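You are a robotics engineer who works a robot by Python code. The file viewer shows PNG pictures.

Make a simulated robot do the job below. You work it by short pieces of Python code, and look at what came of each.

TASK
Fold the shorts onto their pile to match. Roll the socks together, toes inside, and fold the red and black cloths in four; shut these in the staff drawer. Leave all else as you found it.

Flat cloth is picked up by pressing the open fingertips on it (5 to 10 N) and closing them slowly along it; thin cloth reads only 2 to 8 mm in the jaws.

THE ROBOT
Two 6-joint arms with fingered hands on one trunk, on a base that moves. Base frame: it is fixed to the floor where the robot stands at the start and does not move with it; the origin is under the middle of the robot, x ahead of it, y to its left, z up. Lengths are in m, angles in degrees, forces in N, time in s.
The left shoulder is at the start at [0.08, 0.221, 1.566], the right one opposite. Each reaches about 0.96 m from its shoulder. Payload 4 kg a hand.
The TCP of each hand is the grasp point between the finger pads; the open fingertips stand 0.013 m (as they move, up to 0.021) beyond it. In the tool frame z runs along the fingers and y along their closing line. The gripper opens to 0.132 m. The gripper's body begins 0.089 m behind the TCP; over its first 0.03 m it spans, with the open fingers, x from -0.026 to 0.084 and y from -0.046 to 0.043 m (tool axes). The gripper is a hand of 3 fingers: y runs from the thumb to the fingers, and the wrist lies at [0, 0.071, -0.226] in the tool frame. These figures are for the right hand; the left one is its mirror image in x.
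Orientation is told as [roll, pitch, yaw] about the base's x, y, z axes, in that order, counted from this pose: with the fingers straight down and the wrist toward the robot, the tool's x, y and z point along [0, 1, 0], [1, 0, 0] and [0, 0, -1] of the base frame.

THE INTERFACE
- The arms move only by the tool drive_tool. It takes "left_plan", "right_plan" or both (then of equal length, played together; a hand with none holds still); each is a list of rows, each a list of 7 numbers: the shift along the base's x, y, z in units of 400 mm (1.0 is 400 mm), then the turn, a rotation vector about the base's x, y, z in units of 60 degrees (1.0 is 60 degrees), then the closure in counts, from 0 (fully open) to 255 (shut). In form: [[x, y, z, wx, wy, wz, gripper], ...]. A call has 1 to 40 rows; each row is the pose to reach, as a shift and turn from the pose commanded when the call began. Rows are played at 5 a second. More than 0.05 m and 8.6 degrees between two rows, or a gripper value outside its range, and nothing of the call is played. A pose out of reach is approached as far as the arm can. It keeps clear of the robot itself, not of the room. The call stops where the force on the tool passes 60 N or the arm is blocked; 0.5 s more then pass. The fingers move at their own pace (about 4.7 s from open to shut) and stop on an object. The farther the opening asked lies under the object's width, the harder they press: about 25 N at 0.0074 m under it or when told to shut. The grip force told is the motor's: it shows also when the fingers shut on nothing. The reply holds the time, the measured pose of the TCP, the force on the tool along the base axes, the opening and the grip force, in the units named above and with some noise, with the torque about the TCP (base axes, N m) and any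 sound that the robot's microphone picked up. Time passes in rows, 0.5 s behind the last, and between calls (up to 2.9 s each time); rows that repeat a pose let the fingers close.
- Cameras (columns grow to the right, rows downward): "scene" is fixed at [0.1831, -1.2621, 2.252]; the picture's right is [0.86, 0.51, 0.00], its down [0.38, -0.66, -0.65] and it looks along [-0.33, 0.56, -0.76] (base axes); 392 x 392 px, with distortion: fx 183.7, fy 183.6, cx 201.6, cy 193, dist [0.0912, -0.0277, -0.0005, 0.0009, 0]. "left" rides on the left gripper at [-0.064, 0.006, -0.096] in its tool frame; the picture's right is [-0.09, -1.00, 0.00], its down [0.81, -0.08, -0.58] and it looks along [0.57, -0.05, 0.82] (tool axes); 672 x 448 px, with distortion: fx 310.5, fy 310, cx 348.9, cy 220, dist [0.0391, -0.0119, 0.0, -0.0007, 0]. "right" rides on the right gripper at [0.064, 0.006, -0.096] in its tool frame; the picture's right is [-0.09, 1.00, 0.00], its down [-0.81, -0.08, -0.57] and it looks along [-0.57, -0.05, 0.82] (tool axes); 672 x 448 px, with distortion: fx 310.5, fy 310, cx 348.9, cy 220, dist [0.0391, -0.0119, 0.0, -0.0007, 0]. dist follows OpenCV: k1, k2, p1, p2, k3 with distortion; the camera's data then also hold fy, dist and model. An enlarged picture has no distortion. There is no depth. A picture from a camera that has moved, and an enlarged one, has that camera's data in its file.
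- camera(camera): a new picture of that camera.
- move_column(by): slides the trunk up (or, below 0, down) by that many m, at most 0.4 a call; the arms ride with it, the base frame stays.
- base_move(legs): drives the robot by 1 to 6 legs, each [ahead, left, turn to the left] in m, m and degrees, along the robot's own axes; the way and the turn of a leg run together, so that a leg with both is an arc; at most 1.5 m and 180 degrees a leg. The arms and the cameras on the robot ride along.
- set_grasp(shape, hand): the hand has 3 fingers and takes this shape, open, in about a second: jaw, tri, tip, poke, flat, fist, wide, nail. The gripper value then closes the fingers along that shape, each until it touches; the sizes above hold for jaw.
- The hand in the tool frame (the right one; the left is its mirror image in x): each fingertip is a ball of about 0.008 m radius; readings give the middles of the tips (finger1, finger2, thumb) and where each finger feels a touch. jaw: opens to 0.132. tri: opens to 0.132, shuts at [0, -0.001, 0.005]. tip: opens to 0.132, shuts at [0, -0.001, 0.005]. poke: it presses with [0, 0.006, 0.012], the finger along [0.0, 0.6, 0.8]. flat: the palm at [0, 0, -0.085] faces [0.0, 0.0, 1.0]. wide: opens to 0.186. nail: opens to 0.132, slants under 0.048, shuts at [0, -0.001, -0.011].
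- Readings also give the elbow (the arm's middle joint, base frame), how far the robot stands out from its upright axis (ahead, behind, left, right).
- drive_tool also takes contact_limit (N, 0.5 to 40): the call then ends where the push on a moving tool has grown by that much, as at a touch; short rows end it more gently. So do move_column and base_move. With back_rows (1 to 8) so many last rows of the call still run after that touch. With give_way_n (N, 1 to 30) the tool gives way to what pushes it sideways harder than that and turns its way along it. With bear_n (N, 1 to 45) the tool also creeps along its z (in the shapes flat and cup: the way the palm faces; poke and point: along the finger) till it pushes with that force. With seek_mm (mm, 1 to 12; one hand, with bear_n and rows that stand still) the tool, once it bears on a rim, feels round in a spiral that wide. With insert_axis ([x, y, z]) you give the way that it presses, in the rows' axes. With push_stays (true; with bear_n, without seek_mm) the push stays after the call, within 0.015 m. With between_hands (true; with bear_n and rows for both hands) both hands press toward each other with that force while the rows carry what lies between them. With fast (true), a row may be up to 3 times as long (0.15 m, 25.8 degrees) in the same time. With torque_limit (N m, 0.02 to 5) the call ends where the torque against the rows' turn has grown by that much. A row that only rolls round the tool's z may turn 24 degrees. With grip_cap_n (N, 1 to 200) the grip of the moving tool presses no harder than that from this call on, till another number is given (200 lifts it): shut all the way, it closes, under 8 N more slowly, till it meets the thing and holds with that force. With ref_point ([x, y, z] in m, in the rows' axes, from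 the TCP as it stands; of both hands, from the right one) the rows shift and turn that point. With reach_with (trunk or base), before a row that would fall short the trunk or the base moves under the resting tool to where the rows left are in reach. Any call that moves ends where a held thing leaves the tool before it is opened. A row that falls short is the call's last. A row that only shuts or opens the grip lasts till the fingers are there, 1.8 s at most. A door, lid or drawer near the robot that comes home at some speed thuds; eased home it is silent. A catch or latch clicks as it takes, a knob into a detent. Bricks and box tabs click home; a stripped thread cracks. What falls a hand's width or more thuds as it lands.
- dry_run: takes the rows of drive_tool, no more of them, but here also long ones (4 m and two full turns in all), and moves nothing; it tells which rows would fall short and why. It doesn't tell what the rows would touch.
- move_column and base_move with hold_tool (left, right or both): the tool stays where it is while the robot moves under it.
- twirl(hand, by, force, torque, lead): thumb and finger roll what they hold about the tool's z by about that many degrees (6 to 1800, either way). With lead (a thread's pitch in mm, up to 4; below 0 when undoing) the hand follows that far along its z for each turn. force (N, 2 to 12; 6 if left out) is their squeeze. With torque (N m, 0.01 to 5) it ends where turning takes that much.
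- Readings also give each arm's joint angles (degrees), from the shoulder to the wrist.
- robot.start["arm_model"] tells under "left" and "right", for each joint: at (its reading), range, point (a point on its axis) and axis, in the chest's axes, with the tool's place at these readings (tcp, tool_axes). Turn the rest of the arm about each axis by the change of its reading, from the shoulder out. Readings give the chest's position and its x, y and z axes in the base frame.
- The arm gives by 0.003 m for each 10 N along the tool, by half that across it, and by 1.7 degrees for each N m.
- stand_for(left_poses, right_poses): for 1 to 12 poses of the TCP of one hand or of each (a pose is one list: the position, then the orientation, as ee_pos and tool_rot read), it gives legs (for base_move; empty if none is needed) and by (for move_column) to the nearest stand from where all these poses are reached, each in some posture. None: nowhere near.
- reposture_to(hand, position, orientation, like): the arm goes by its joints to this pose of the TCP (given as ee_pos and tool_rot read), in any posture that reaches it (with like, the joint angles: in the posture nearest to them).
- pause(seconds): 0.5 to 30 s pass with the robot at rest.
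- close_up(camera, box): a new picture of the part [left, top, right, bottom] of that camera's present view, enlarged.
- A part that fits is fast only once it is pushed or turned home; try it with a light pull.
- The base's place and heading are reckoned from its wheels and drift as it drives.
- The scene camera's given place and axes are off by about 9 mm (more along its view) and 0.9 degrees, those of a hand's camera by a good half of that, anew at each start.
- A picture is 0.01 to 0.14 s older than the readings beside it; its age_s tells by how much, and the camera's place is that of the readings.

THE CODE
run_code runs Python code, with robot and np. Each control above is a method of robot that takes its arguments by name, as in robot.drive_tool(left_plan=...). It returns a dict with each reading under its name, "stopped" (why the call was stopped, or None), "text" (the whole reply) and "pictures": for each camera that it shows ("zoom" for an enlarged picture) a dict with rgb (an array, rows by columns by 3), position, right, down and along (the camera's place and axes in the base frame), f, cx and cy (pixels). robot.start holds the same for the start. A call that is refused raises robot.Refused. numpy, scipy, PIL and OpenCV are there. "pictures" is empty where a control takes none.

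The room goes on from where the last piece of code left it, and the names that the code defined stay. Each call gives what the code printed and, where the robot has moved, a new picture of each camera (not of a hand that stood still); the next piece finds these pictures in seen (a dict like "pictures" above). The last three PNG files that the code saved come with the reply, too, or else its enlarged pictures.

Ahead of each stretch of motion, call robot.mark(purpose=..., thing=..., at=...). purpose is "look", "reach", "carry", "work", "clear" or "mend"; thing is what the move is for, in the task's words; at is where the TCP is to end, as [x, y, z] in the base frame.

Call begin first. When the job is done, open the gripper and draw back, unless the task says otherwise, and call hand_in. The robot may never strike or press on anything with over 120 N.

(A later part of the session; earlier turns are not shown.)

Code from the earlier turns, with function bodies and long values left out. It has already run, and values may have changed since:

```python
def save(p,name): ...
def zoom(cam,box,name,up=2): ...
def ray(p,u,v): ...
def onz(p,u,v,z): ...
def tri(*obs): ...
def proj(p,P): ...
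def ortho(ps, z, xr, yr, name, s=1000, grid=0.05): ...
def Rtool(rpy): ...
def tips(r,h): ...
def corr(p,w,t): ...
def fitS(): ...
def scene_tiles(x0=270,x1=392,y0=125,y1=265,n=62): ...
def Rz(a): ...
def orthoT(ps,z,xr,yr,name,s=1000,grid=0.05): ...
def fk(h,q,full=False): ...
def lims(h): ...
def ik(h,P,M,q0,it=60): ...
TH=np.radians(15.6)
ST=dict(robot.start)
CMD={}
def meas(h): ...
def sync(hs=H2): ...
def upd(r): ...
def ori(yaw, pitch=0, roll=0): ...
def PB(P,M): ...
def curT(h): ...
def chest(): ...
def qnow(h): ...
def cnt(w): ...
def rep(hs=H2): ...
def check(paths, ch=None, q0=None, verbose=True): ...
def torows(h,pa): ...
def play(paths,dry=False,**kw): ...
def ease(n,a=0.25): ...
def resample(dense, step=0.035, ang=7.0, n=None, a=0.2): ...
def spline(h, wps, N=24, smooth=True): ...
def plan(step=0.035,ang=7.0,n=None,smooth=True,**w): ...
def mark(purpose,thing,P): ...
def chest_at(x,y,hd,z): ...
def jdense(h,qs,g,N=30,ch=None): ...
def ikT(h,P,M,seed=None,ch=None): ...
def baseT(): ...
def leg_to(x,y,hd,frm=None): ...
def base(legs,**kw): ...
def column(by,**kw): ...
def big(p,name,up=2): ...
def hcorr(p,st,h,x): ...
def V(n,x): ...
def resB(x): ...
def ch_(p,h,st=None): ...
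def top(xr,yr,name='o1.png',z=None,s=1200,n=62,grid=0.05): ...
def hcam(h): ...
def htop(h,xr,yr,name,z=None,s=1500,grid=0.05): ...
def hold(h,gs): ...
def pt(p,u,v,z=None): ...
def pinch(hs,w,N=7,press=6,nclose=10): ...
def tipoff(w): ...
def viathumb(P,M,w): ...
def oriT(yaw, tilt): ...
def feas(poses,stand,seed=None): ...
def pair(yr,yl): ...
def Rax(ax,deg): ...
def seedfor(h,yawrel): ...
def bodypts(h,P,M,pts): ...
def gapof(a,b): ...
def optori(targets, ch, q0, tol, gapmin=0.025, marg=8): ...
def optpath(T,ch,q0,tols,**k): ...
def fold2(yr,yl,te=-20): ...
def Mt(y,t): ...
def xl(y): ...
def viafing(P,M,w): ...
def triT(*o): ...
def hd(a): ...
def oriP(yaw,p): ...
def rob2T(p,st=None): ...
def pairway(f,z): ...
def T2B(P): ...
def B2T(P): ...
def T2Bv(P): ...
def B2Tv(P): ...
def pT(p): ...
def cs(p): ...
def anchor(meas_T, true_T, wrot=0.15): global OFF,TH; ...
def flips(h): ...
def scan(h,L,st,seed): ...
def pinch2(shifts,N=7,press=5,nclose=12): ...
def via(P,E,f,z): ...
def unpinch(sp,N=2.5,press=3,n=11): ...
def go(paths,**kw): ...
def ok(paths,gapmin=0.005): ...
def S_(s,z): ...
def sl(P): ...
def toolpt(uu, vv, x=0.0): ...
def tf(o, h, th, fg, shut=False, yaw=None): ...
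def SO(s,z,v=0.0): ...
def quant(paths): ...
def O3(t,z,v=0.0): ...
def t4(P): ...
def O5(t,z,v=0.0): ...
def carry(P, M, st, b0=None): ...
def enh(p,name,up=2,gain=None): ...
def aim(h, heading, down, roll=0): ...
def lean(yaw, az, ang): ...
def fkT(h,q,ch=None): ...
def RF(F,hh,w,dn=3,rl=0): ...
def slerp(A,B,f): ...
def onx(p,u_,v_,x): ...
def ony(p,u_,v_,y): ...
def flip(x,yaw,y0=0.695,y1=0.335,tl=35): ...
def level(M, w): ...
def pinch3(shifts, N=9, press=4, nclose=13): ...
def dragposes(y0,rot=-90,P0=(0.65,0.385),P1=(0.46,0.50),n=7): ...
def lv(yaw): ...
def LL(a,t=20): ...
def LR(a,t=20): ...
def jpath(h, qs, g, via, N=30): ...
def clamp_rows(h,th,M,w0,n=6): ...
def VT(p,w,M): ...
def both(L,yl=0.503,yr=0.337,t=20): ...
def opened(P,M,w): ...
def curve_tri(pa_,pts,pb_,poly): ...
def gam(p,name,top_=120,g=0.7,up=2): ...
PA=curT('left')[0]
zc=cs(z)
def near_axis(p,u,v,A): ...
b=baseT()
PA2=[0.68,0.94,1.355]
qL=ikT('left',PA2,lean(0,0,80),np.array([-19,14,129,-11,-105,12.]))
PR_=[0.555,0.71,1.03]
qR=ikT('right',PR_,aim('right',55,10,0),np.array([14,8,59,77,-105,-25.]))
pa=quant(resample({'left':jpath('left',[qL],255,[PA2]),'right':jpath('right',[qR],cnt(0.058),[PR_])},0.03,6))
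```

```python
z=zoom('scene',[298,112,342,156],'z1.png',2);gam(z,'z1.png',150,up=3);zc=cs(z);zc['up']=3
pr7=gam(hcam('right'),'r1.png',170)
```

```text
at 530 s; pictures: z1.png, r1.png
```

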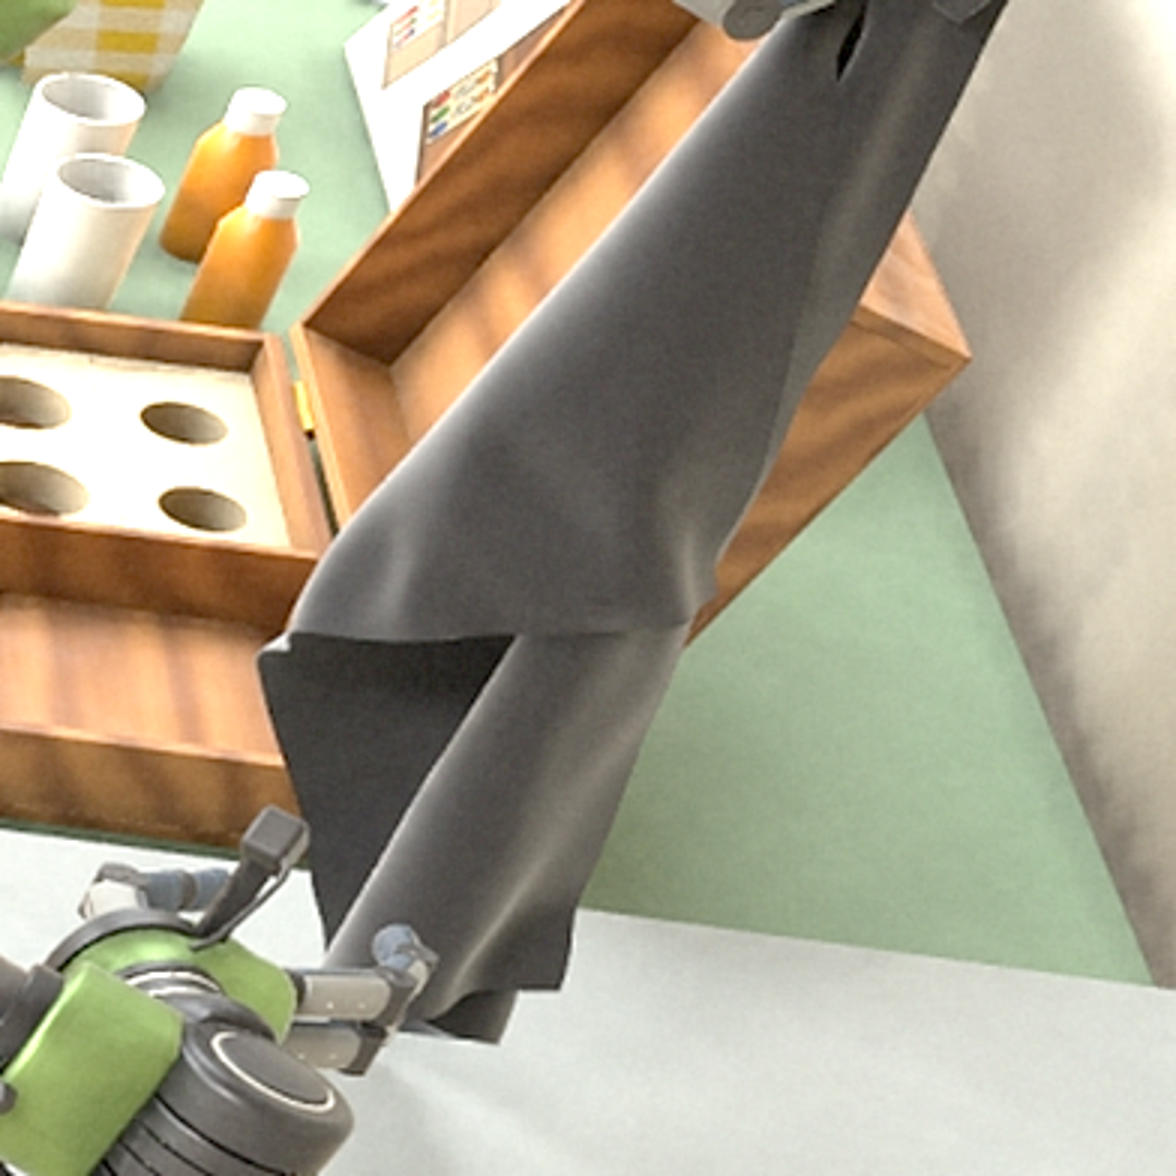

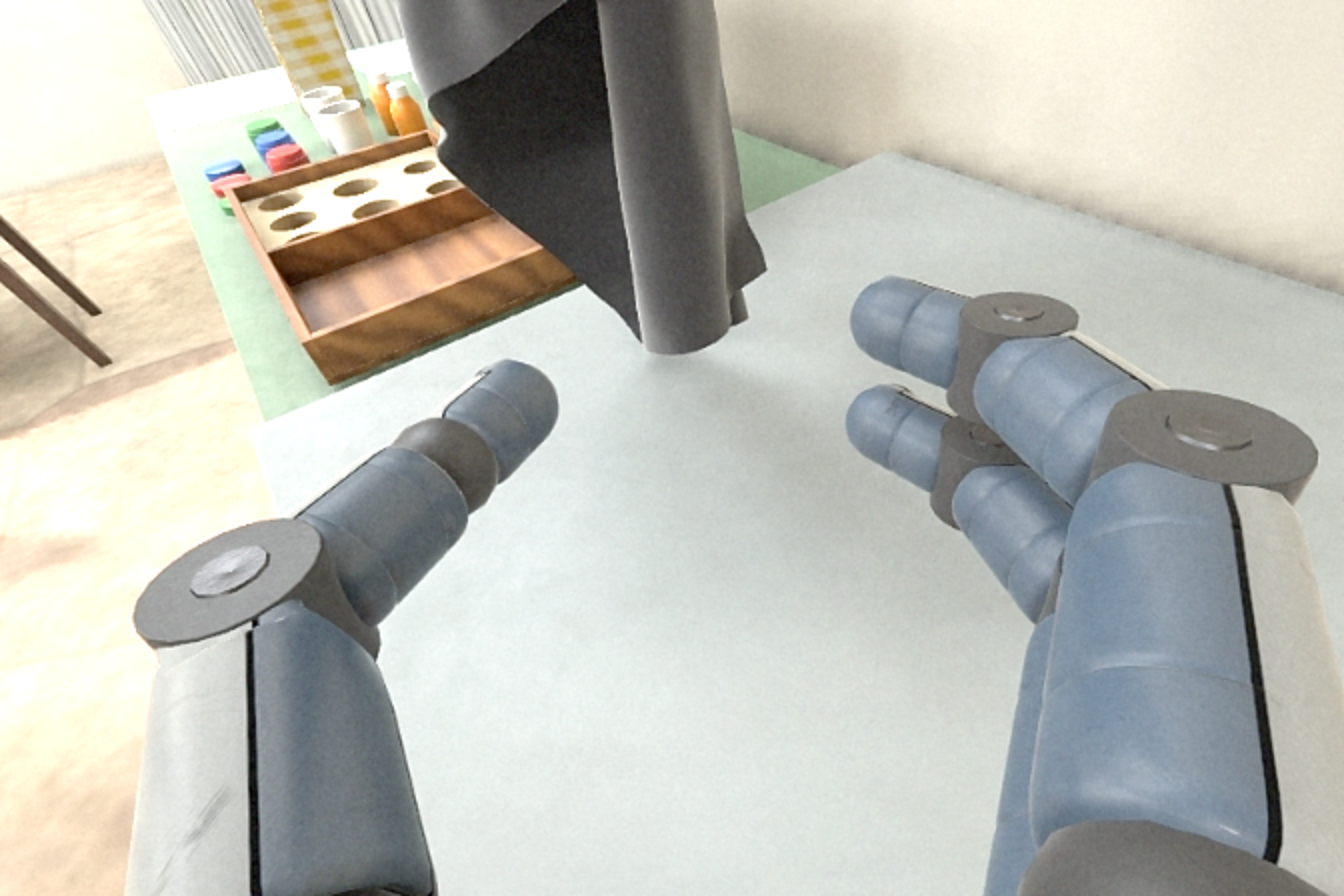

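```python
b=baseT()
def mg(h,P,M,seed,st):
    c,C=chest_at(*st);Pb,Mb=PB(P,M);q,e=ik(h,C.T@(Pb-c),C.T@Mb,np.array(seed,float),120);Lm=lims(h)
    m=np.minimum(q-Lm[:,0],Lm[:,1]-q);m[2]=min(m[2],q[2]-15);return (int(m.min()) if e<1e-3 else -99),q.round()
for P in ([0.60,0.84,1.37],[0.66,0.84,1.37],[0.60,0.92,1.37],[0.66,0.92,1.37],[0.55,0.84,1.37]):
    print('L',P,[(hh,a,mg('left',P,lean(hh,hh,a),[-10,10,120,-60,-100,0],(*b,1.55))[0]) for hh in (-60,-75,-90,-105) for a in (85,100)])
for P in ([0.58,0.80,0.90],[0.64,0.80,0.90],[0.58,0.88,0.90],[0.53,0.80,0.90]):
    print('R',P,[(hh,d,mg('right',P,aim('right',hh,d,0),[0,20,40,70,-100,-30],(*b,1.55))[0]) for hh in (55,70,85) for d in (20,35,50)])
for P in ([0.58,0.80,1.12],[0.64,0.80,1.12],[0.58,0.88,1.12],[0.53,0.80,1.12]):
    print('RB',P,[(hh,d,mg('right',P,aim('right',hh,d,0),[0,20,40,70,-100,-30],(*b,1.55))[0]) for hh in (60,70,80) for d in (-15,0,15)])
```

```text
L [0.6, 0.84, 1.37] [(-60, 85, 4), (-60, 100, 19), (-75, 85, -99), (-75, 100, 14), (-90, 85, -99), (-90, 100, 5), (-105, 85, -99), (-105, 100, -99)]
L [0.66, 0.84, 1.37] [(-60, 85, 7), (-60, 100, 25), (-75, 85, 3), (-75, 100, 16), (-90, 85, -99), (-90, 100, 8), (-105, 85, -99), (-105, 100, -99)]
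L [0.6, 0.92, 1.37] [(-60, 85, -99), (-60, 100, 16), (-75, 85, -99), (-75, 100, 7), (-90, 85, -99), (-90, 100, -99), (-105, 85, -99), (-105, 100, -99)]
L [0.66, 0.92, 1.37] [(-60, 85, 3), (-60, 100, 19), (-75, 85, -99), (-75, 100, 10), (-90, 85, -99), (-90, 100, 1), (-105, 85, -99), (-105, 100, -99)]
L [0.55, 0.84, 1.37] [(-60, 85, 2), (-60, 100, 11), (-75, 85, -99), (-75, 100, 13), (-90, 85, -99), (-90, 100, 4), (-105, 85, -99), (-105, 100, -99)]
R [0.58, 0.8, 0.9] [(55, 20, 23), (55, 35, 23), (55, 50, 21), (70, 20, -99), (70, 35, 14), (70, 50, 12), (85, 20, -99), (85, 35, -99), (85, 50, 7)]
R [0.64, 0.8, 0.9] [(55, 20, -99), (55, 35, 25), (55, 50, 24), (70, 20, -99), (70, 35, -99), (70, 50, 13), (85, 20, -99), (85, 35, -99), (85, 50, -99)]
R [0.58, 0.88, 0.9] [(55, 20, 28), (55, 35, 33), (55, 50, 29), (70, 20, -99), (70, 35, 22), (70, 50, 19), (85, 20, -99), (85, 35, -99), (85, 50, 14)]
R [0.53, 0.8, 0.9] [(55, 20, 22), (55, 35, 22), (55, 50, 20), (70, 20, 11), (70, 35, 11), (70, 50, 9), (85, 20, -99), (85, 35, 4), (85, 50, 2)]
RB [0.58, 0.8, 1.12] [(60, -15, 5), (60, 0, 8), (60, 15, 7), (70, -15, -99), (70, 0, -99), (70, 15, -99), (80, -15, -99), (80, 0, -99), (80, 15, -99)]
RB [0.64, 0.8, 1.12] [(60, -15, 6), (60, 0, 9), (60, 15, 8), (70, -15, -99), (70, 0, -99), (70, 15, -99), (80, -15, -99), (80, 0, -99), (80, 15, -99)]
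RB [0.58, 0.88, 1.12] [(60, -15, 16), (60, 0, 19), (60, 15, 18), (70, -15, 5), (70, 0, 8), (70, 15, 7), (80, -15, -99), (80, 0, -99), (80, 15, -99)]
RB [0.53, 0.8, 1.12] [(60, -15, 5), (60, 0, 7), (60, 15, 6), (70, -15, -99), (70, 0, -99), (70, 15, -99), (80, -15, -99), (80, 0, -99), (80, 15, -99)]
at 530 s; pictures: none, as the robot has not moved
```

```python
print('D',triT((pr7,767,268),(zc,560,990)),'hem kink',triT((pr7,748,220),(zc,574,915)),'bottom hem',triT((pr7,731,293),(zc,470,992)),'C?',triT((pr7,748,317),(zc,500,1042)))
print('A',curT('left')[0])
```

```text
D (array([0.7565, 0.9316, 0.883 ]), [0.0011, 0.0011]) hem kink (array([0.7508, 0.9435, 0.9151]), [0.0004, 0.0004]) bottom hem (array([0.7175, 0.9222, 0.883 ]), [0.0002, 0.0002]) C? (array([0.7481, 0.9436, 0.8428]), [0.0029, 0.0029])
A [0.68  0.94  1.355]
at 530 s; pictures: none, as the robot has not moved
```

```python
res=[]
for cz in (1.42,1.47,1.52,1.55):
  for ax in (0.60,0.66):
    for ay in (0.86,0.90,0.94):
      for az in (1.37,1.42):
        ml=max((mg('left',[ax,ay,az],lean(-90,-90,a),[-10,10,110,-70,-100,0],(*b,cz))[0],a) for a in (100,112))
        D=np.array([ax-0.008,ay-0.076,az-0.46])
        mr=min(mg('right',D+dd,aim('right',75,30,0),[0,20,50,70,-100,-30],(*b,cz))[0] for dd in (np.zeros(3),-0.06*aim('right',75,30,0)[:,2]))
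        res.append((min(ml[0],mr),ml,mr,cz,ax,ay,az))
res.sort(reverse=True)
for r_ in res[:10]: print(r_)
print([r_ for r_ in res if r_[3]==1.55][:4])
```

```text
(4, (4, 112), 7, 1.55, 0.6, 0.94, 1.37)
(3, (8, 112), 3, 1.55, 0.6, 0.9, 1.37)
(3, (3, 112), 3, 1.52, 0.6, 0.94, 1.37)
(1, (4, 112), 1, 1.52, 0.66, 0.94, 1.42)
(1, (4, 112), 1, 1.47, 0.66, 0.94, 1.37)
(1, (3, 112), 1, 1.55, 0.6, 0.94, 1.42)
(0, (12, 112), 0, 1.55, 0.6, 0.86, 1.37)
(0, (7, 112), 0, 1.52, 0.6, 0.9, 1.37)
(-99, (14, 112), -99, 1.55, 0.66, 0.86, 1.37)
(-99, (12, 112), -99, 1.55, 0.66, 0.86, 1.42)
[(4, (4, 112), 7, 1.55, 0.6, 0.94, 1.37), (3, (8, 112), 3, 1.55, 0.6, 0.9, 1.37), (1, (3, 112), 1, 1.55, 0.6, 0.94, 1.42), (0, (12, 112), 0, 1.55, 0.6, 0.86, 1.37)]
at 530 s; pictures: none, as the robot has not moved
```

```python
mark('work','black cloth',[0.605,0.93,1.372])
pa=plan(left=[([0.665,0.925,1.362],lean(-30,-30,92),None),([0.635,0.925,1.368],lean(-60,-60,102),None),([0.605,0.93,1.372],lean(-88,-88,110),None)],step=0.02,ang=5)
check({**pa,'right':[(CMD['right'][0],CMD['right'][1],0)]*len(pa['left'])});go(pa);rep(['left'])
```

```text
left n 23 maxerr 0.0000 bad [] margin [ 88.  75.  14.  86.   6. 110.] maxdq 6 wall 0.697 low 1.120 qend [  13.   21.  100.   78. -109.  -62.]
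right n 23 maxerr 0.0000 bad [] margin [ 87.  68.  71.  88.   2. 162.] maxdq 0 wall 0.592 low 1.007 qend [  20.    2.   76.   76. -113.  -10.]
 arm gap 0.294
t 535.1 stopped: None base [-0.1658, 0.8331, 15.5] chest z 1.5495
  left T [0.6037 0.9309 1.3722] rot [-179.5, -70.1, 106.8] F [2.1, 2.0, 1.6] open 0.0052 gf 24.7 q [  12.6   20.9  101.3   78.1 -109.6  -61.8]
at 535 s; pictures: scene, left
```

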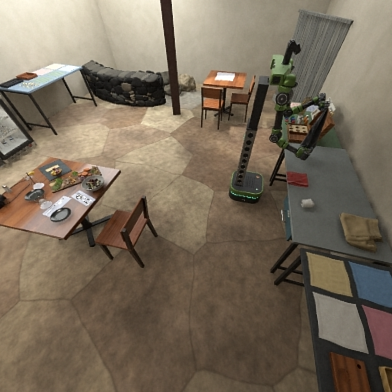

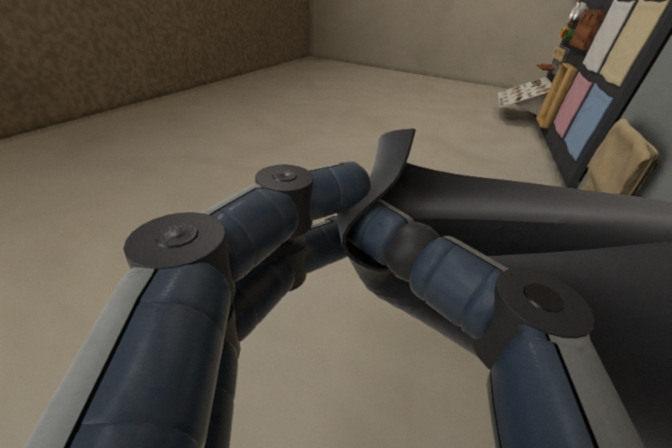

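```python
z=zoom('scene',[292,116,336,160],'z1.png',2);gam(z,'z1.png',150,up=3);zc=cs(z);zc['up']=3
pr7=gam(hcam('right'),'r1.png',170)
```

```text
at 538 s; pictures: z1.png, r1.png
```

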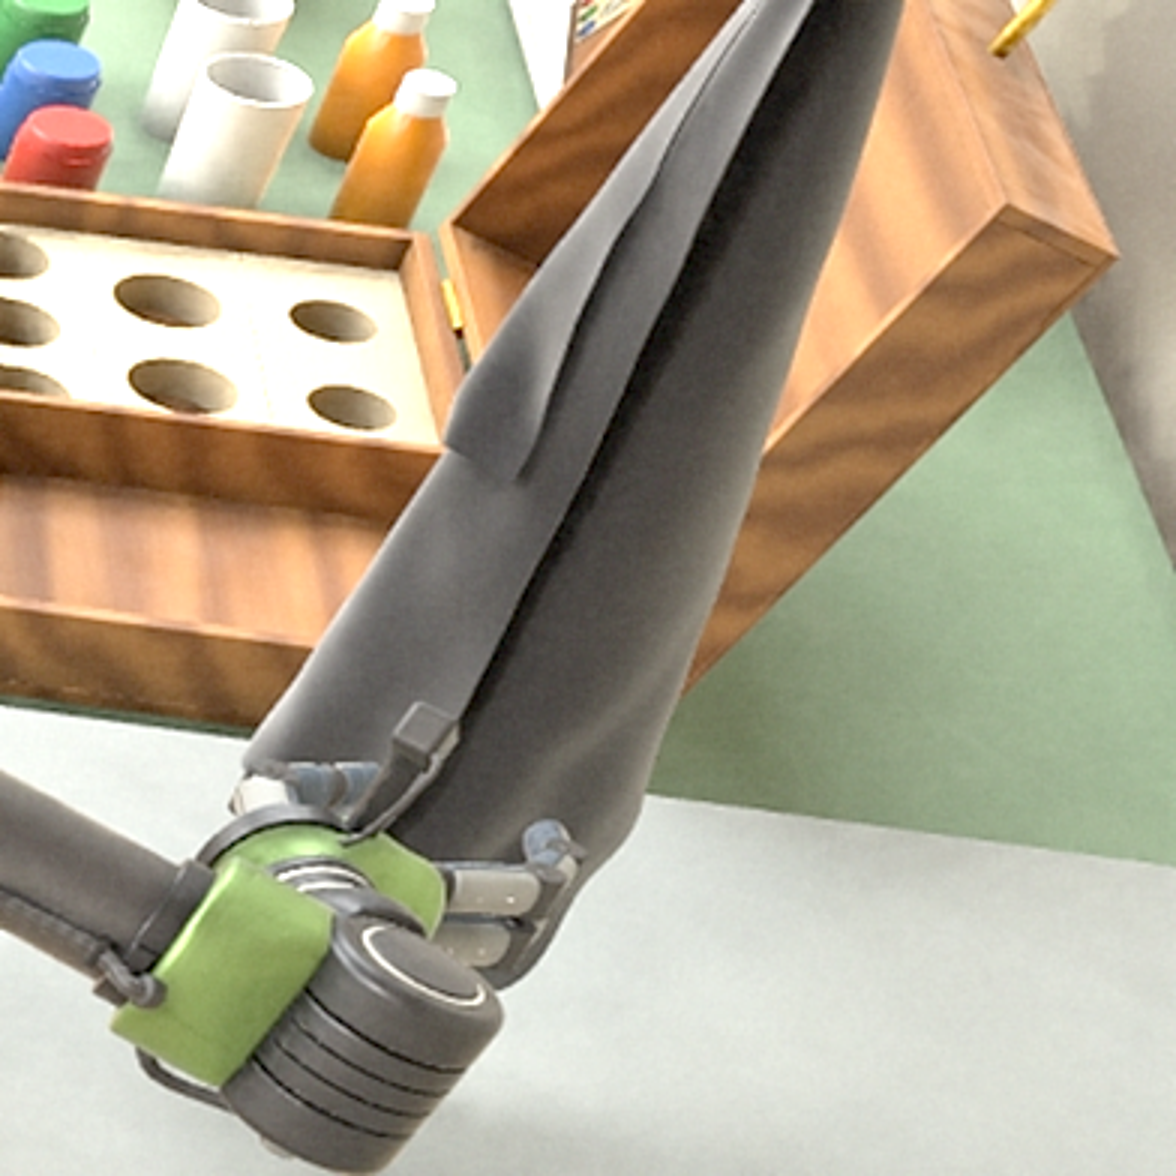

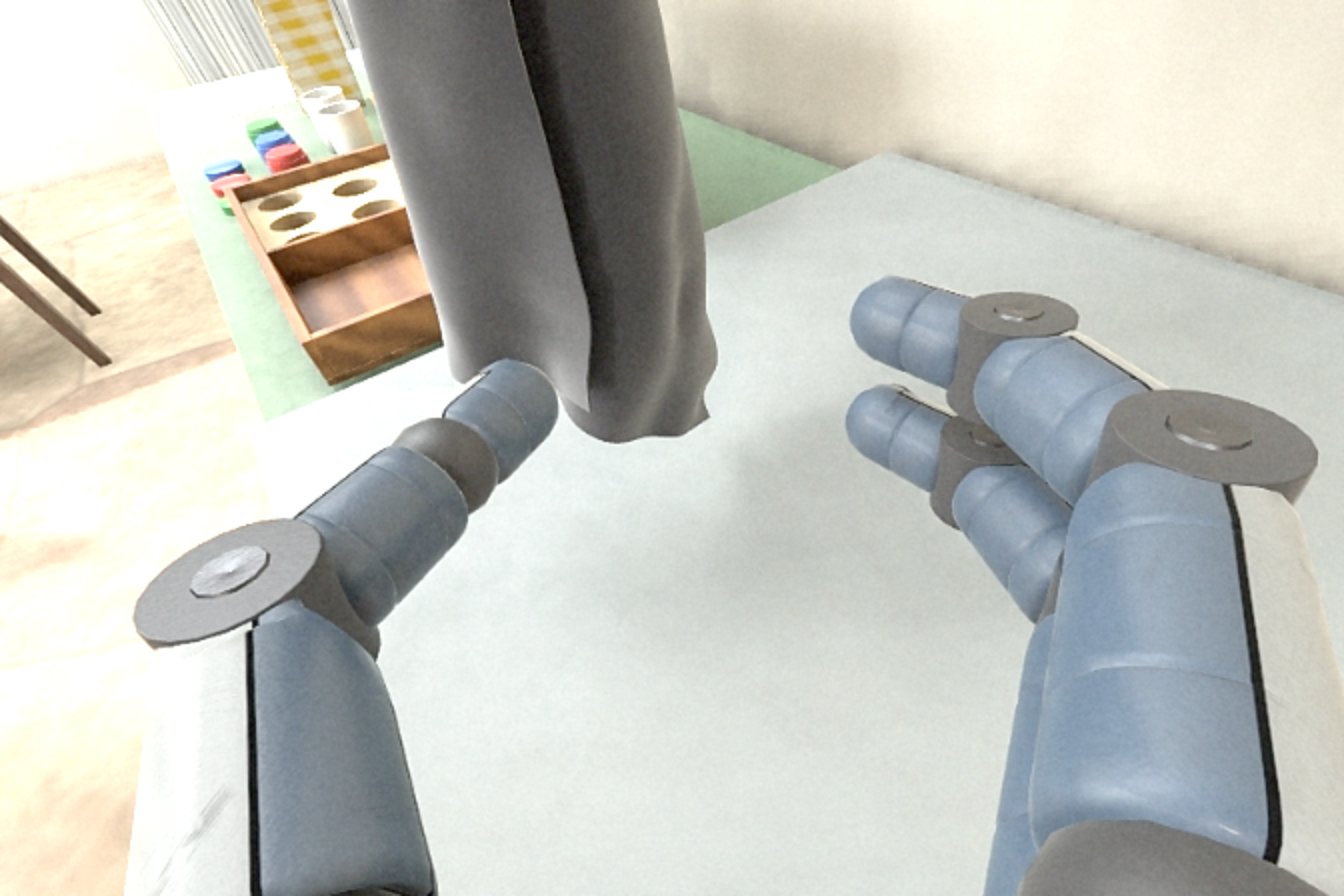

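```python
print([pt(pr7,588,410,z_) for z_ in (0.89,0.90,0.91)])
curve_tri(pr7,[(590,320),(560,200),(530,80)],zc,[(440,750),(480,680),(530,575),(600,445),(660,310)])
D0=pt(pr7,588,410,0.90);M=aim('right',73,28,0)
P=D0+[0,0,0.02]-0.075*M[:,2]-0.008*M[:,1];print(P)
pa=plan(right=[(P,M,None)],step=0.02,ang=5)
check(pa)
```

```text
[array([0.5856, 0.8774, 0.89  ]), array([0.5819, 0.8661, 0.9   ]), array([0.5782, 0.8548, 0.91  ])]
(590, 320) (array([0.4853, 0.5657, 1.1539]), [0.0049, 0.0049])
(560, 200) (array([0.6403, 0.9814, 0.9543]), [0.0, 0.0])
(530, 80) (array([0.6248, 0.9395, 1.0282]), [0.0, 0.0])
[0.55488839 0.80511145 0.95521037]
right n 8 maxerr 0.0000 bad [] margin [ 88.  69.  60.  89.   2. 162.] maxdq 3 wall 0.624 low 0.955 qend [   3.   13.   62.   60. -110.   -8.]
at 538 s; pictures: none, as the robot has not moved
```

```python
mark('reach','black cloth',P)
go(pa);rep(['right'])
pr8=gam(hcam('right'),'r1.png',170)
z=zoom('scene',[292,128,324,160],'z1.png',2);gam(z,'z1.png',150,up=3);zc=cs(z);zc['up']=3
```

```text
t 540.1 stopped: None base [-0.1659, 0.8331, 15.5] chest z 1.5495
  right T [0.5538 0.8056 0.9552] rot [62.1, -0.2, -1.7] F [-0.4, 0.1, -0.1] open 0.0574 gf 0.1 q [   3.5   11.6   63.1   59.9 -110.3   -8. ]
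at 541 s; pictures: scene, right, r1.png, z1.png
```

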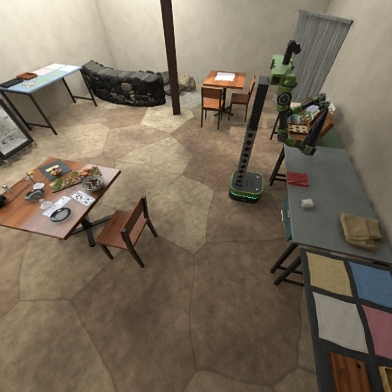

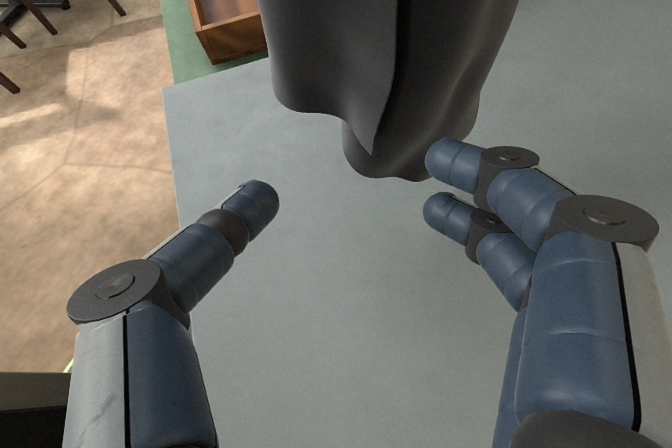

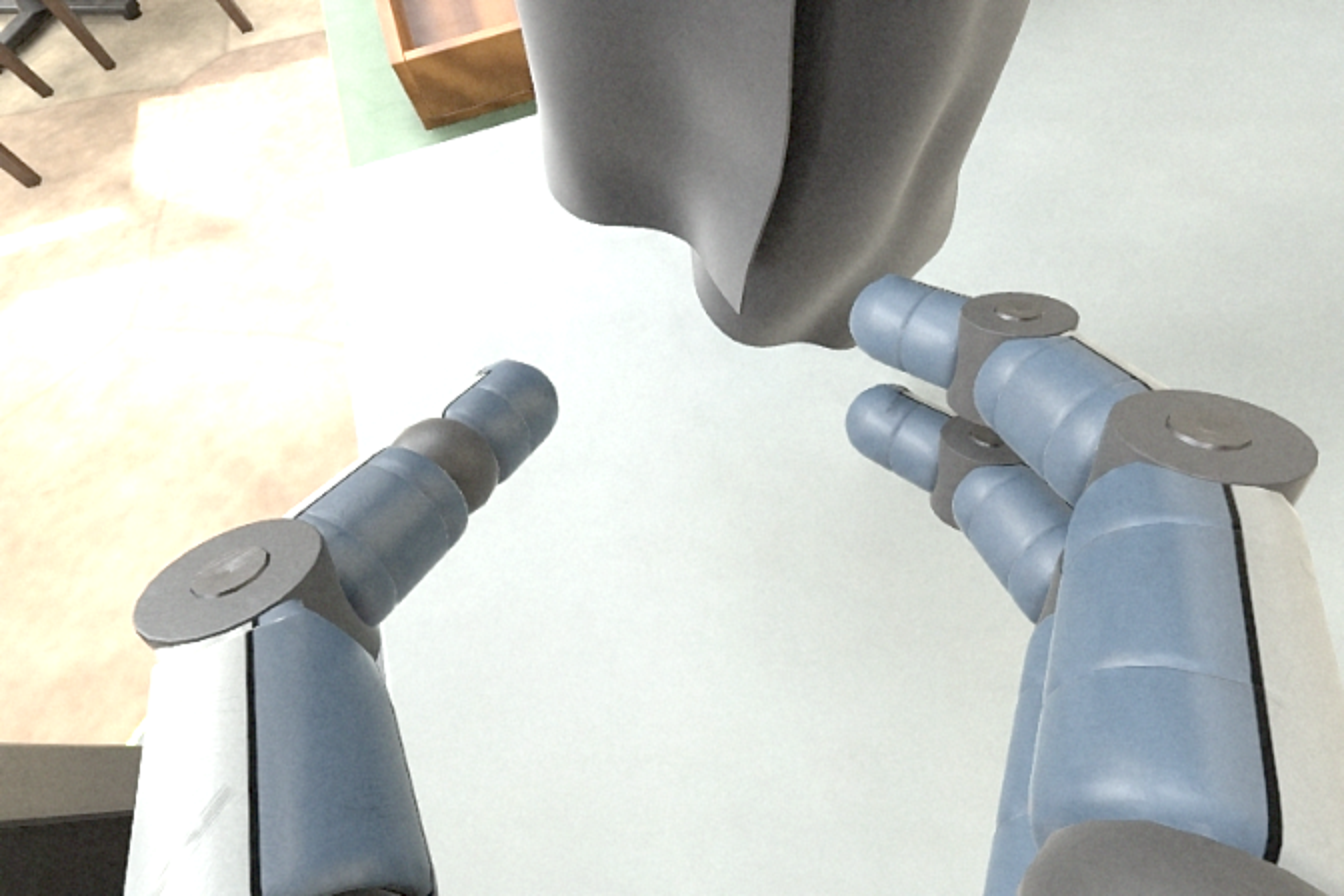

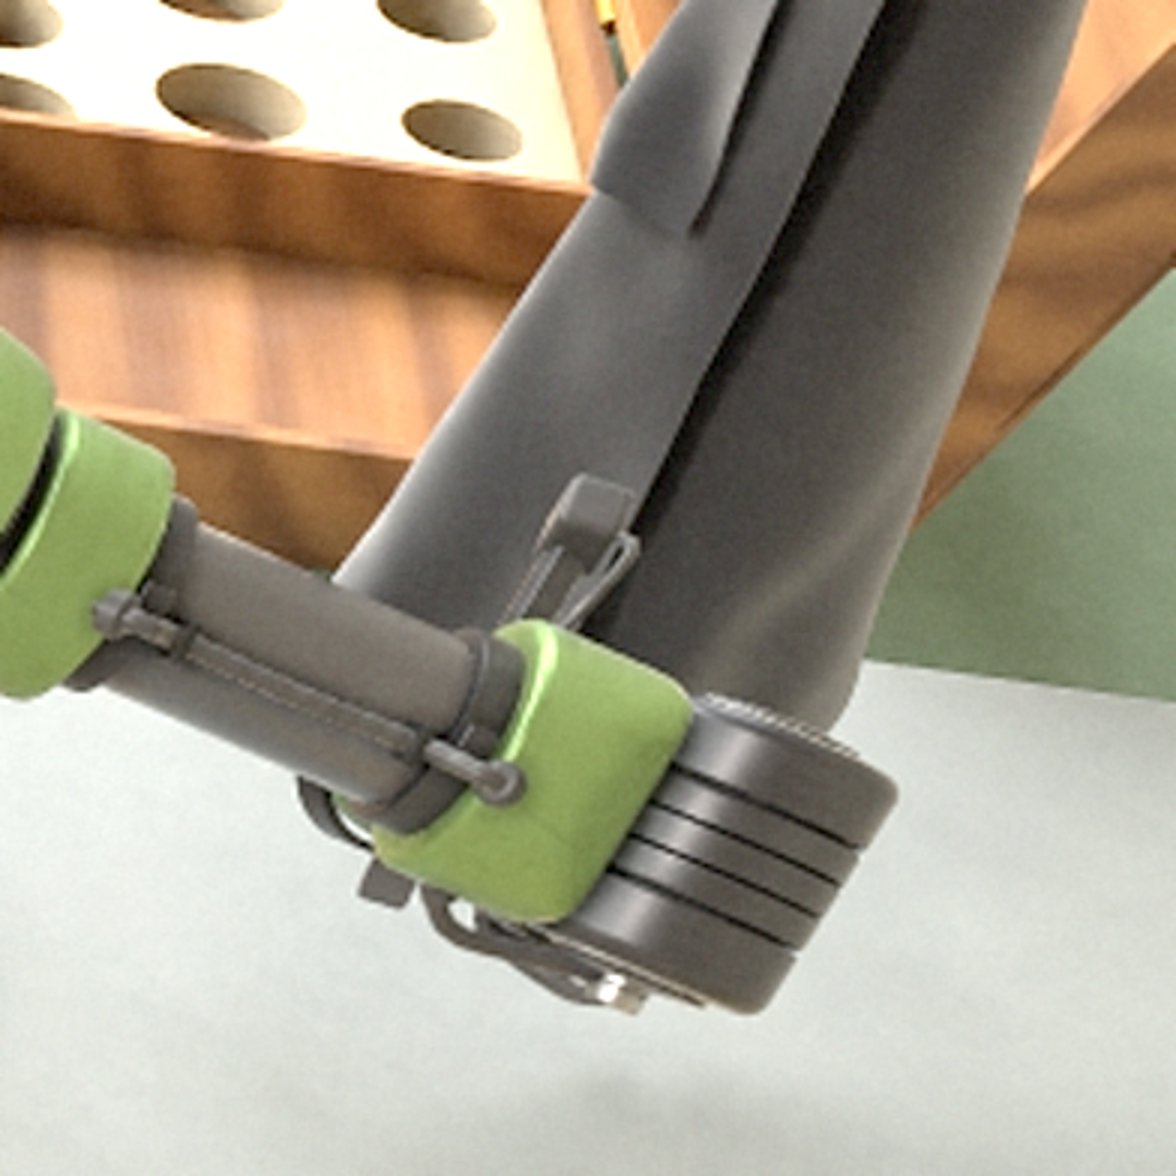

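```python
print('D',triT((pr7,588,410),(pr8,740,314)))
curve_tri(pr8,[(765,230),(785,160),(793,60)],pr7,[(588,410),(590,350),(588,320),(575,260),(560,200),(530,80)])
print('bottom hem');curve_tri(pr8,[(715,280),(693,248),(650,230),(590,222)],pr7,[(588,410),(565,395),(540,380),(500,375),(460,382),(450,370)])
print('C fold',triT((pr7,612,441),(pr8,760,347)))
```

```text
D (array([0.5773, 0.8499, 0.9143]), [0.0006, 0.0006])
(765, 230) (array([0.5837, 0.8461, 0.9472]), [0.0001, 0.0001])
(785, 160) (array([0.5826, 0.8345, 0.9756]), [0.0, 0.0])
(793, 60) (array([0.584 , 0.8362, 0.993 ]), [0.0, 0.0])
bottom hem
(715, 280) (array([0.5783, 0.8735, 0.9037]), [0.0, 0.0])
(693, 248) (array([0.5785, 0.8975, 0.8949]), [0.0001, 0.0001])
(650, 230) (array([0.5635, 0.8884, 0.9175]), [0.0002, 0.0002])
(590, 222) (array([0.5463, 0.8865, 0.9292]), [0.0001, 0.0001])
C fold (array([0.5888, 0.8619, 0.8761]), [0.0004, 0.0004])
at 541 s; pictures: none, as the robot has not moved
```

```python
M=aim('right',75,28,0)
def VF(p,w,M): return (viafing(np.array(p,float),M,w),M,cnt(w))
mark('reach','black cloth',[0.579,0.868,0.931])
pa=quant(plan(right=[VF([0.595,0.826,0.943],0.03,M),VF([0.5965,0.867,0.930],0.026,M)],step=0.009))
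check(pa);go(pa);rep(['right']);print(B2T(tips(ST,'right')).round(4))
pr9=gam(hcam('right'),'r1.png',170)
```

```text
right n 10 maxerr 0.0000 bad [] margin [102.  79.  43. 103.   5. 159.] maxdq 3 wall 0.651 low 0.933 qend [  -5.   21.   45.   61. -101.  -13.]
t 543.6 stopped: None base [-0.1658, 0.8331, 15.5] chest z 1.5495
  right T [0.5745 0.8691 0.9326] rot [62.0, 0.0, 0.3] F [-0.5, -0.2, -0.4] open 0.0268 gf 0.0 q [  -4.6   19.6   47.3   60.9 -101.5  -11.9]
[[0.5979 0.8731 0.9408]
 [0.595  0.8628 0.9193]
 [0.5536 0.8784 0.9304]]
at 544 s; pictures: scene, right, r1.png
```

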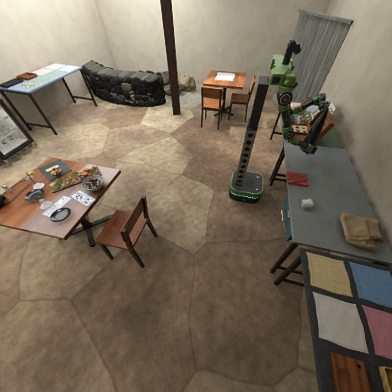

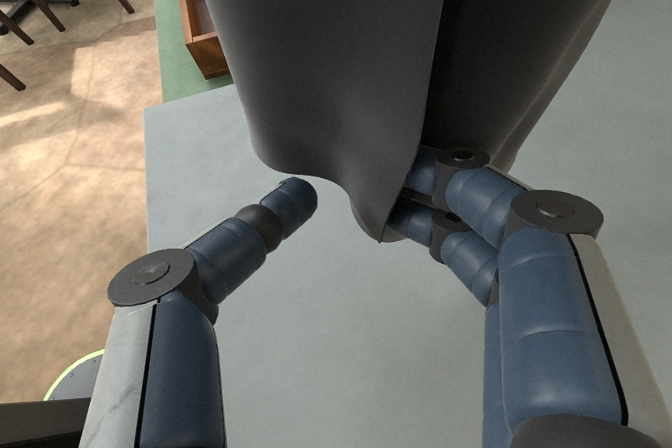

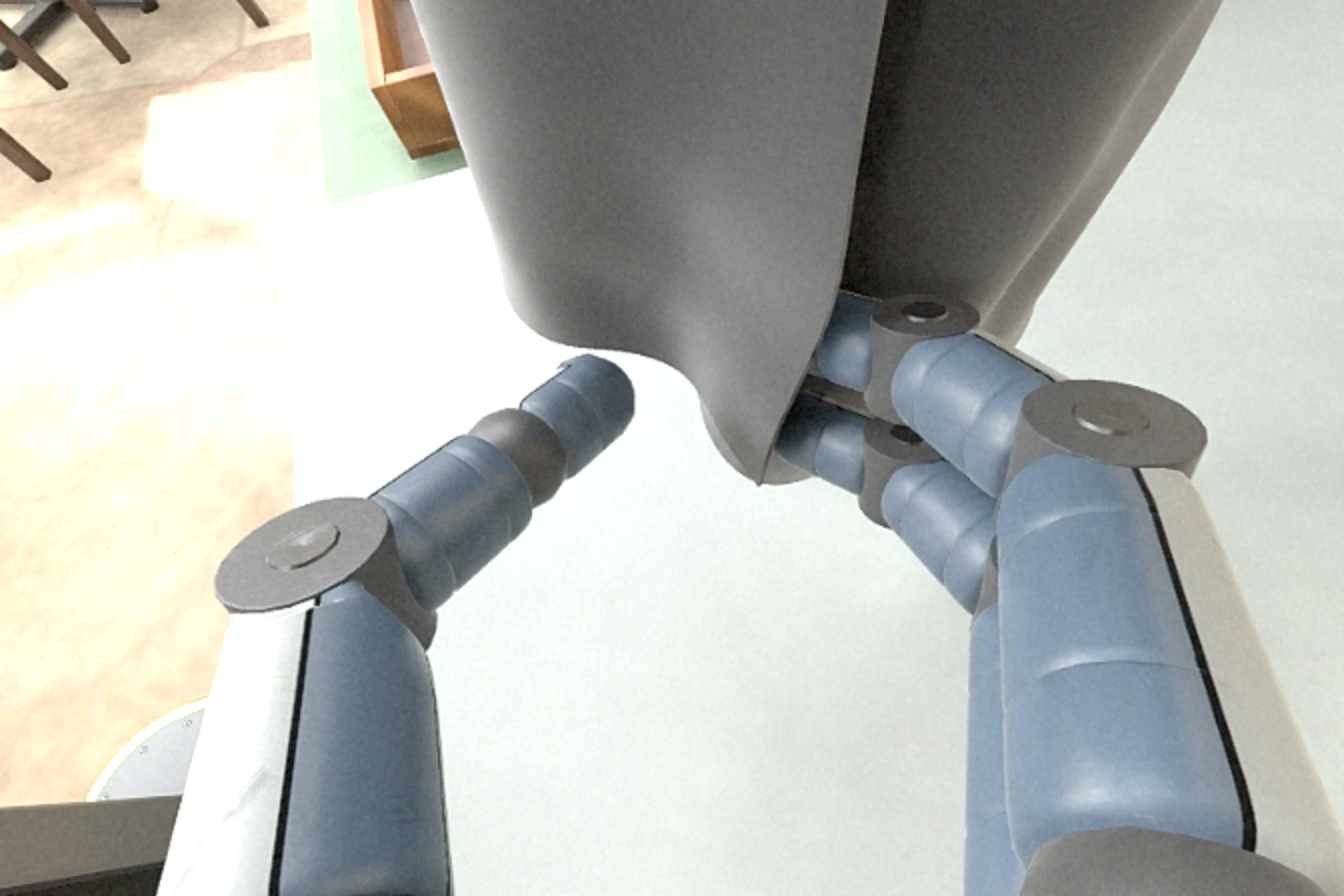

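```python
mark('work','black cloth',[0.585,0.872,0.932])
rows=[]
for f in np.linspace(0,1,6)[1:]:
    w_=0.026*(1-f);rows.append((T2B(viafing(np.array([0.5965,0.867,0.930])+f*np.array([-0.004,0.004,0.001]),M,w_)),Rz(TH)@M,cnt(w_)))
r=go({'right':rows+[rows[-1]]*2});rep(['right'])
pr9=gam(hcam('right'),'r1.png',170)
```

```text
t 545.6 stopped: None base [-0.1659, 0.8331, 15.5] chest z 1.5495
  right T [0.5828 0.8698 0.9336] rot [62.0, 0.0, 0.3] F [-0.6, 0.2, -0.5] open 0.0 gf 25.1 q [  -4.6   21.4   44.7   60.7 -101.1  -12.6]
at 546 s; pictures: scene, right, r1.png
```

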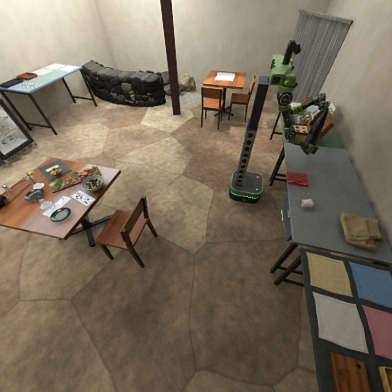

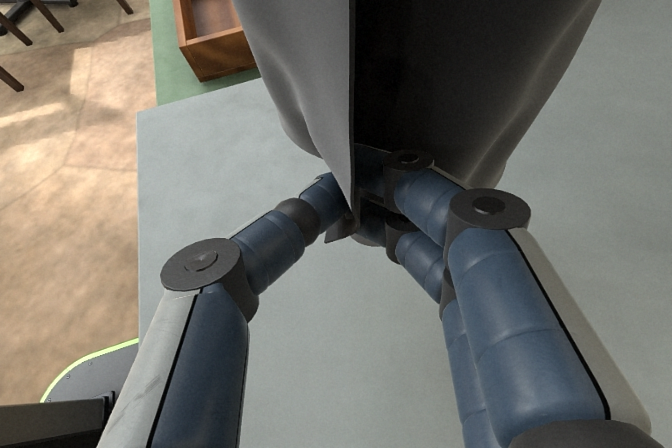

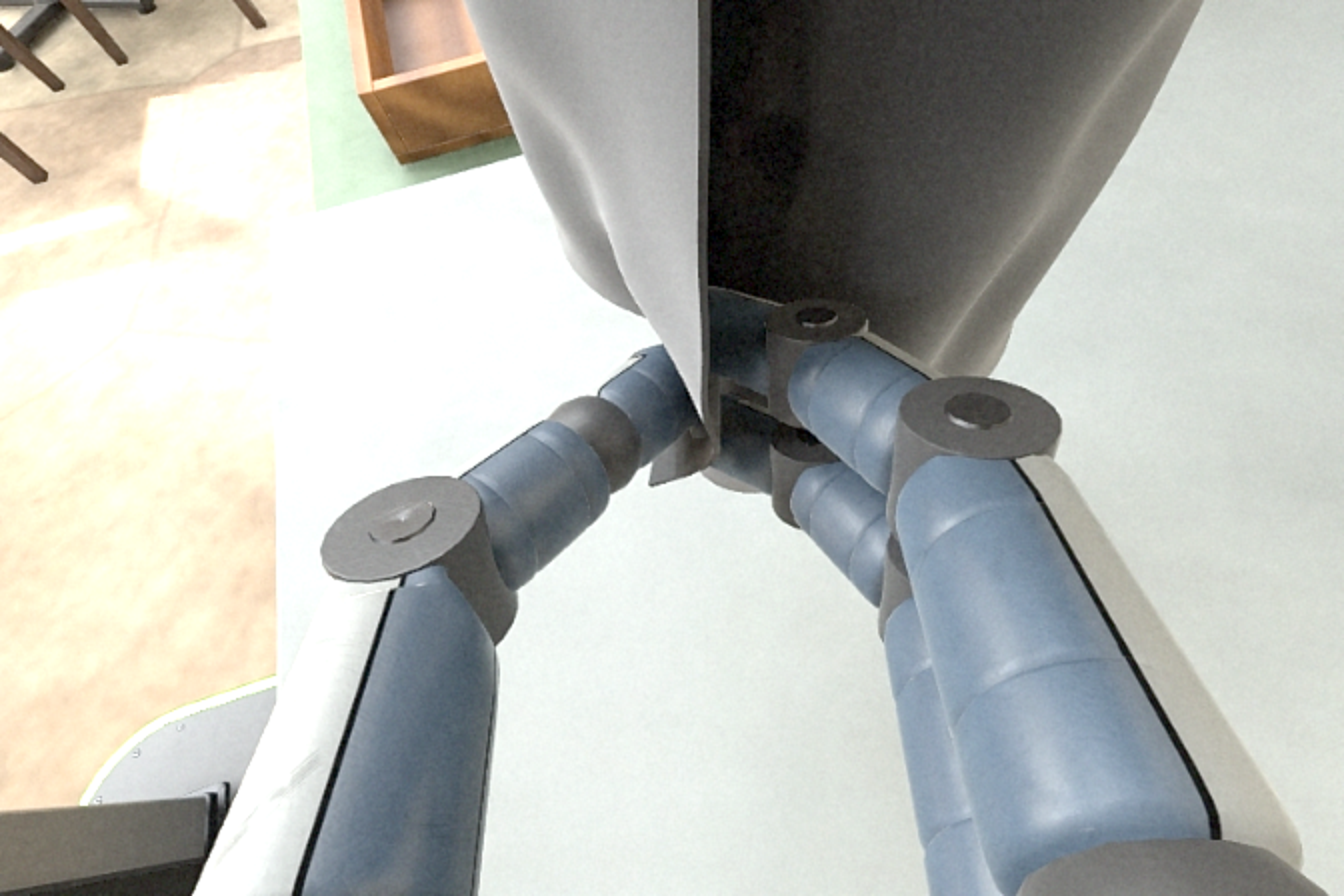

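```python
b=baseT()
YL,YR=1.062,0.627
def LB(a): return lean(-45,-45,a)
seq=[(0.56,1.22,85),(0.45,1.17,85),(0.36,1.13,88),(0.36,1.06,85),(0.45,1.05,78),(0.60,1.03,68),(0.76,0.96,60),(0.73,0.92,58),(0.63,0.91,52),(0.555,0.825,48)]
for cz in (1.55,1.50,1.46):
    print(cz,scan('left',[([x,YL,z_],LB(a)) for x,z_,a in seq],(*b,cz),np.array([10,10,110,40,-100,-30.])),scan('right',[([x,YR,z_],LR(a)) for x,z_,a in seq],(*b,cz),np.array([-10,0,120,20,-90,-10.])))
```

```text
1.55 [14, 13, 6, 14, 26, 29, 45, 48, 38, 48] [10, 7, 12, 18, 24, 38, 48, 51, 41, 50]
1.5 [7, 7, 0, 9, 19, 21, 36, 38, 29, 38] [4, -3, 3, 14, 15, 30, 39, 42, 32, 41]
1.46 [2, 1, -19, 4, 14, 15, 29, 31, 22, 31] [0, -57, -20, 7, 8, 25, 32, 35, 26, 35]
at 546 s; pictures: none, as the robot has not moved
```

```python
CMD['left']=meas('left');CMD['right']=meas('right')
A0,D0=curT('left')[0],curT('right')[0];A1,D1=np.array([0.56,1.06,1.21]),np.array([0.56,0.628,1.21])
v0=(A0-D0);v1=(A1-D1);via={'left':[],'right':[]}
for f in (0.25,0.5,0.75,1.0):
    u=v0/np.linalg.norm(v0);u1=v1/np.linalg.norm(v1);an=np.arccos(u@u1);d=(np.sin((1-f)*an)*u+np.sin(f*an)*u1)/np.sin(an)
    m=(A0+D0)/2*(1-f)+(A1+D1)/2*f+np.array([0,0,0.02*np.sin(np.pi*f)]);Ld=0.428 if f<1 else 0.432
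    via['left'].append(m+d*Ld/2);via['right'].append(m-d*Ld/2)
qL=ikT('left',A1,LB(85),np.array([10,10,110,40,-100,-30.]));qR=ikT('right',D1,LR(85),np.array([-10,0,120,20,-90,-10.]));print(qL.round(),qR.round())
dl=spline('left',[(p,slerp(curT('left')[1],LB(85),f),None) for p,f in zip(via['left'],(0.25,0.5,0.75,1))])
dr=spline('right',[(p,slerp(curT('right')[1],LR(85),f),None) for p,f in zip(via['right'],(0.4,0.7,0.9,1))])
pa=resample({'left':dl,'right':dr},0.028,7)
check(pa);print(np.round([np.linalg.norm(a[0]-c[0]) for a,c in zip(pa['left'],pa['right'])],3))
```

```text
[ 29.  -6. 124.  44. -99. -59.] [ 16. -19. 136.  25. -78. -33.]
left n 19 maxerr 0.0001 bad [] margin [ 77.  60.  23.  86.   1. 110.] maxdq 4 wall 0.653 low 1.108 qend [ 29.  -6. 124.  44. -99. -59.]
right n 19 maxerr 0.0001 bad [] margin [ 91.  47.  11. 104.  14. 139.] maxdq 9 wall 0.653 low 0.940 qend [ 16. -19. 136.  25. -78. -33.]
 arm gap 0.275
[0.441 0.438 0.434 0.431 0.429 0.428 0.428 0.428 0.428 0.428 0.428 0.428
 0.429 0.429 0.427 0.426 0.428 0.43  0.432]
at 546 s; pictures: none, as the robot has not moved
```

```python
dl=spline('left',[(p,M_,None) for p,M_ in zip(via['left'],(lean(-70,-70,104),lean(-56,-56,96),lean(-48,-48,90),LB(85)))])
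pa=resample({'left':dl,'right':dr},0.026,6.5)
check(pa);mark('work','black cloth',(A1+D1)/2);go(pa);rep(['left','right'])
```

```text
left n 20 maxerr 0.0001 bad [] margin [ 78.  60.  20.  86.   6. 111.] maxdq 3 wall 0.651 low 1.108 qend [ 29.  -6. 124.  44. -99. -59.]
right n 20 maxerr 0.0001 bad [] margin [ 91.  47.  11. 104.  14. 139.] maxdq 9 wall 0.653 low 0.940 qend [ 16. -19. 136.  25. -78. -33.]
 arm gap 0.275
t 550.2 stopped: None base [-0.1659, 0.8331, 15.5] chest z 1.5495
  left T [0.5602 1.0596 1.2097] rot [1.1, -85.0, -30.6] F [3.4, -0.3, 1.3] open 0.005 gf 24.8 q [ 28.6  -6.1 124.3  43.4 -99.1 -59.2]
  right T [0.5603 0.6283 1.21  ] rot [0.5, -84.7, 34.9] F [0.3, 0.8, -0.8] open 0.0 gf 24.9 q [ 16.4 -19.3 135.8  25.  -78.9 -32.5]
at 550 s; pictures: scene, right, left
```

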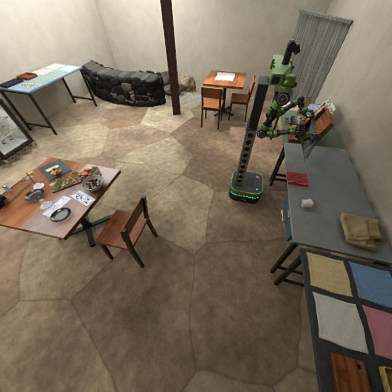

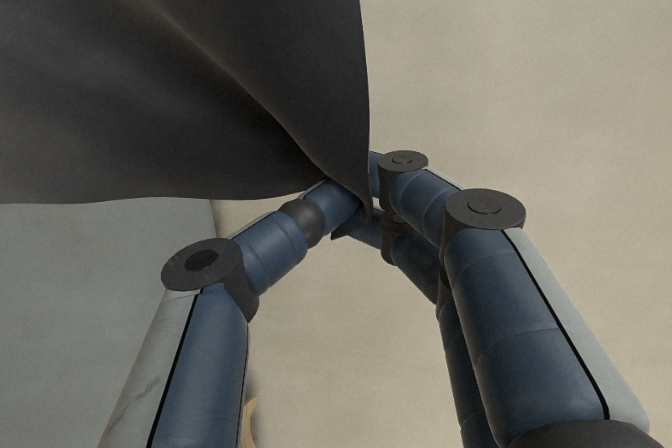

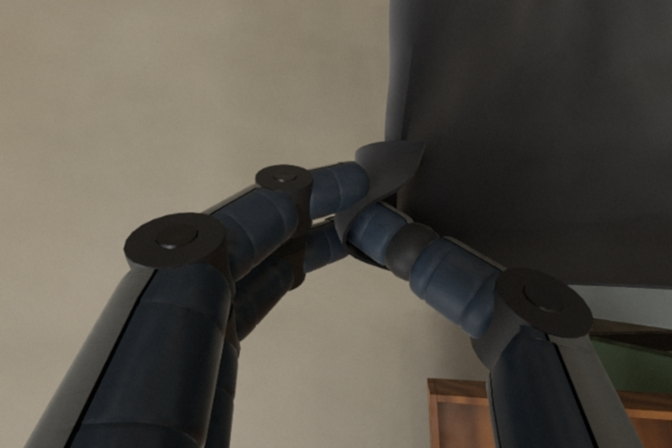

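```python
z=zoom('scene',[286,120,340,174],'z1.png',2);gam(z,'z1.png',150,up=3);zc=cs(z);zc['up']=3
gam(hcam('left'),'l1.png',170);gam(hcam('right'),'r1.png',170)
```

```text
at 552 s; pictures: z1.png, l1.png, r1.png
```

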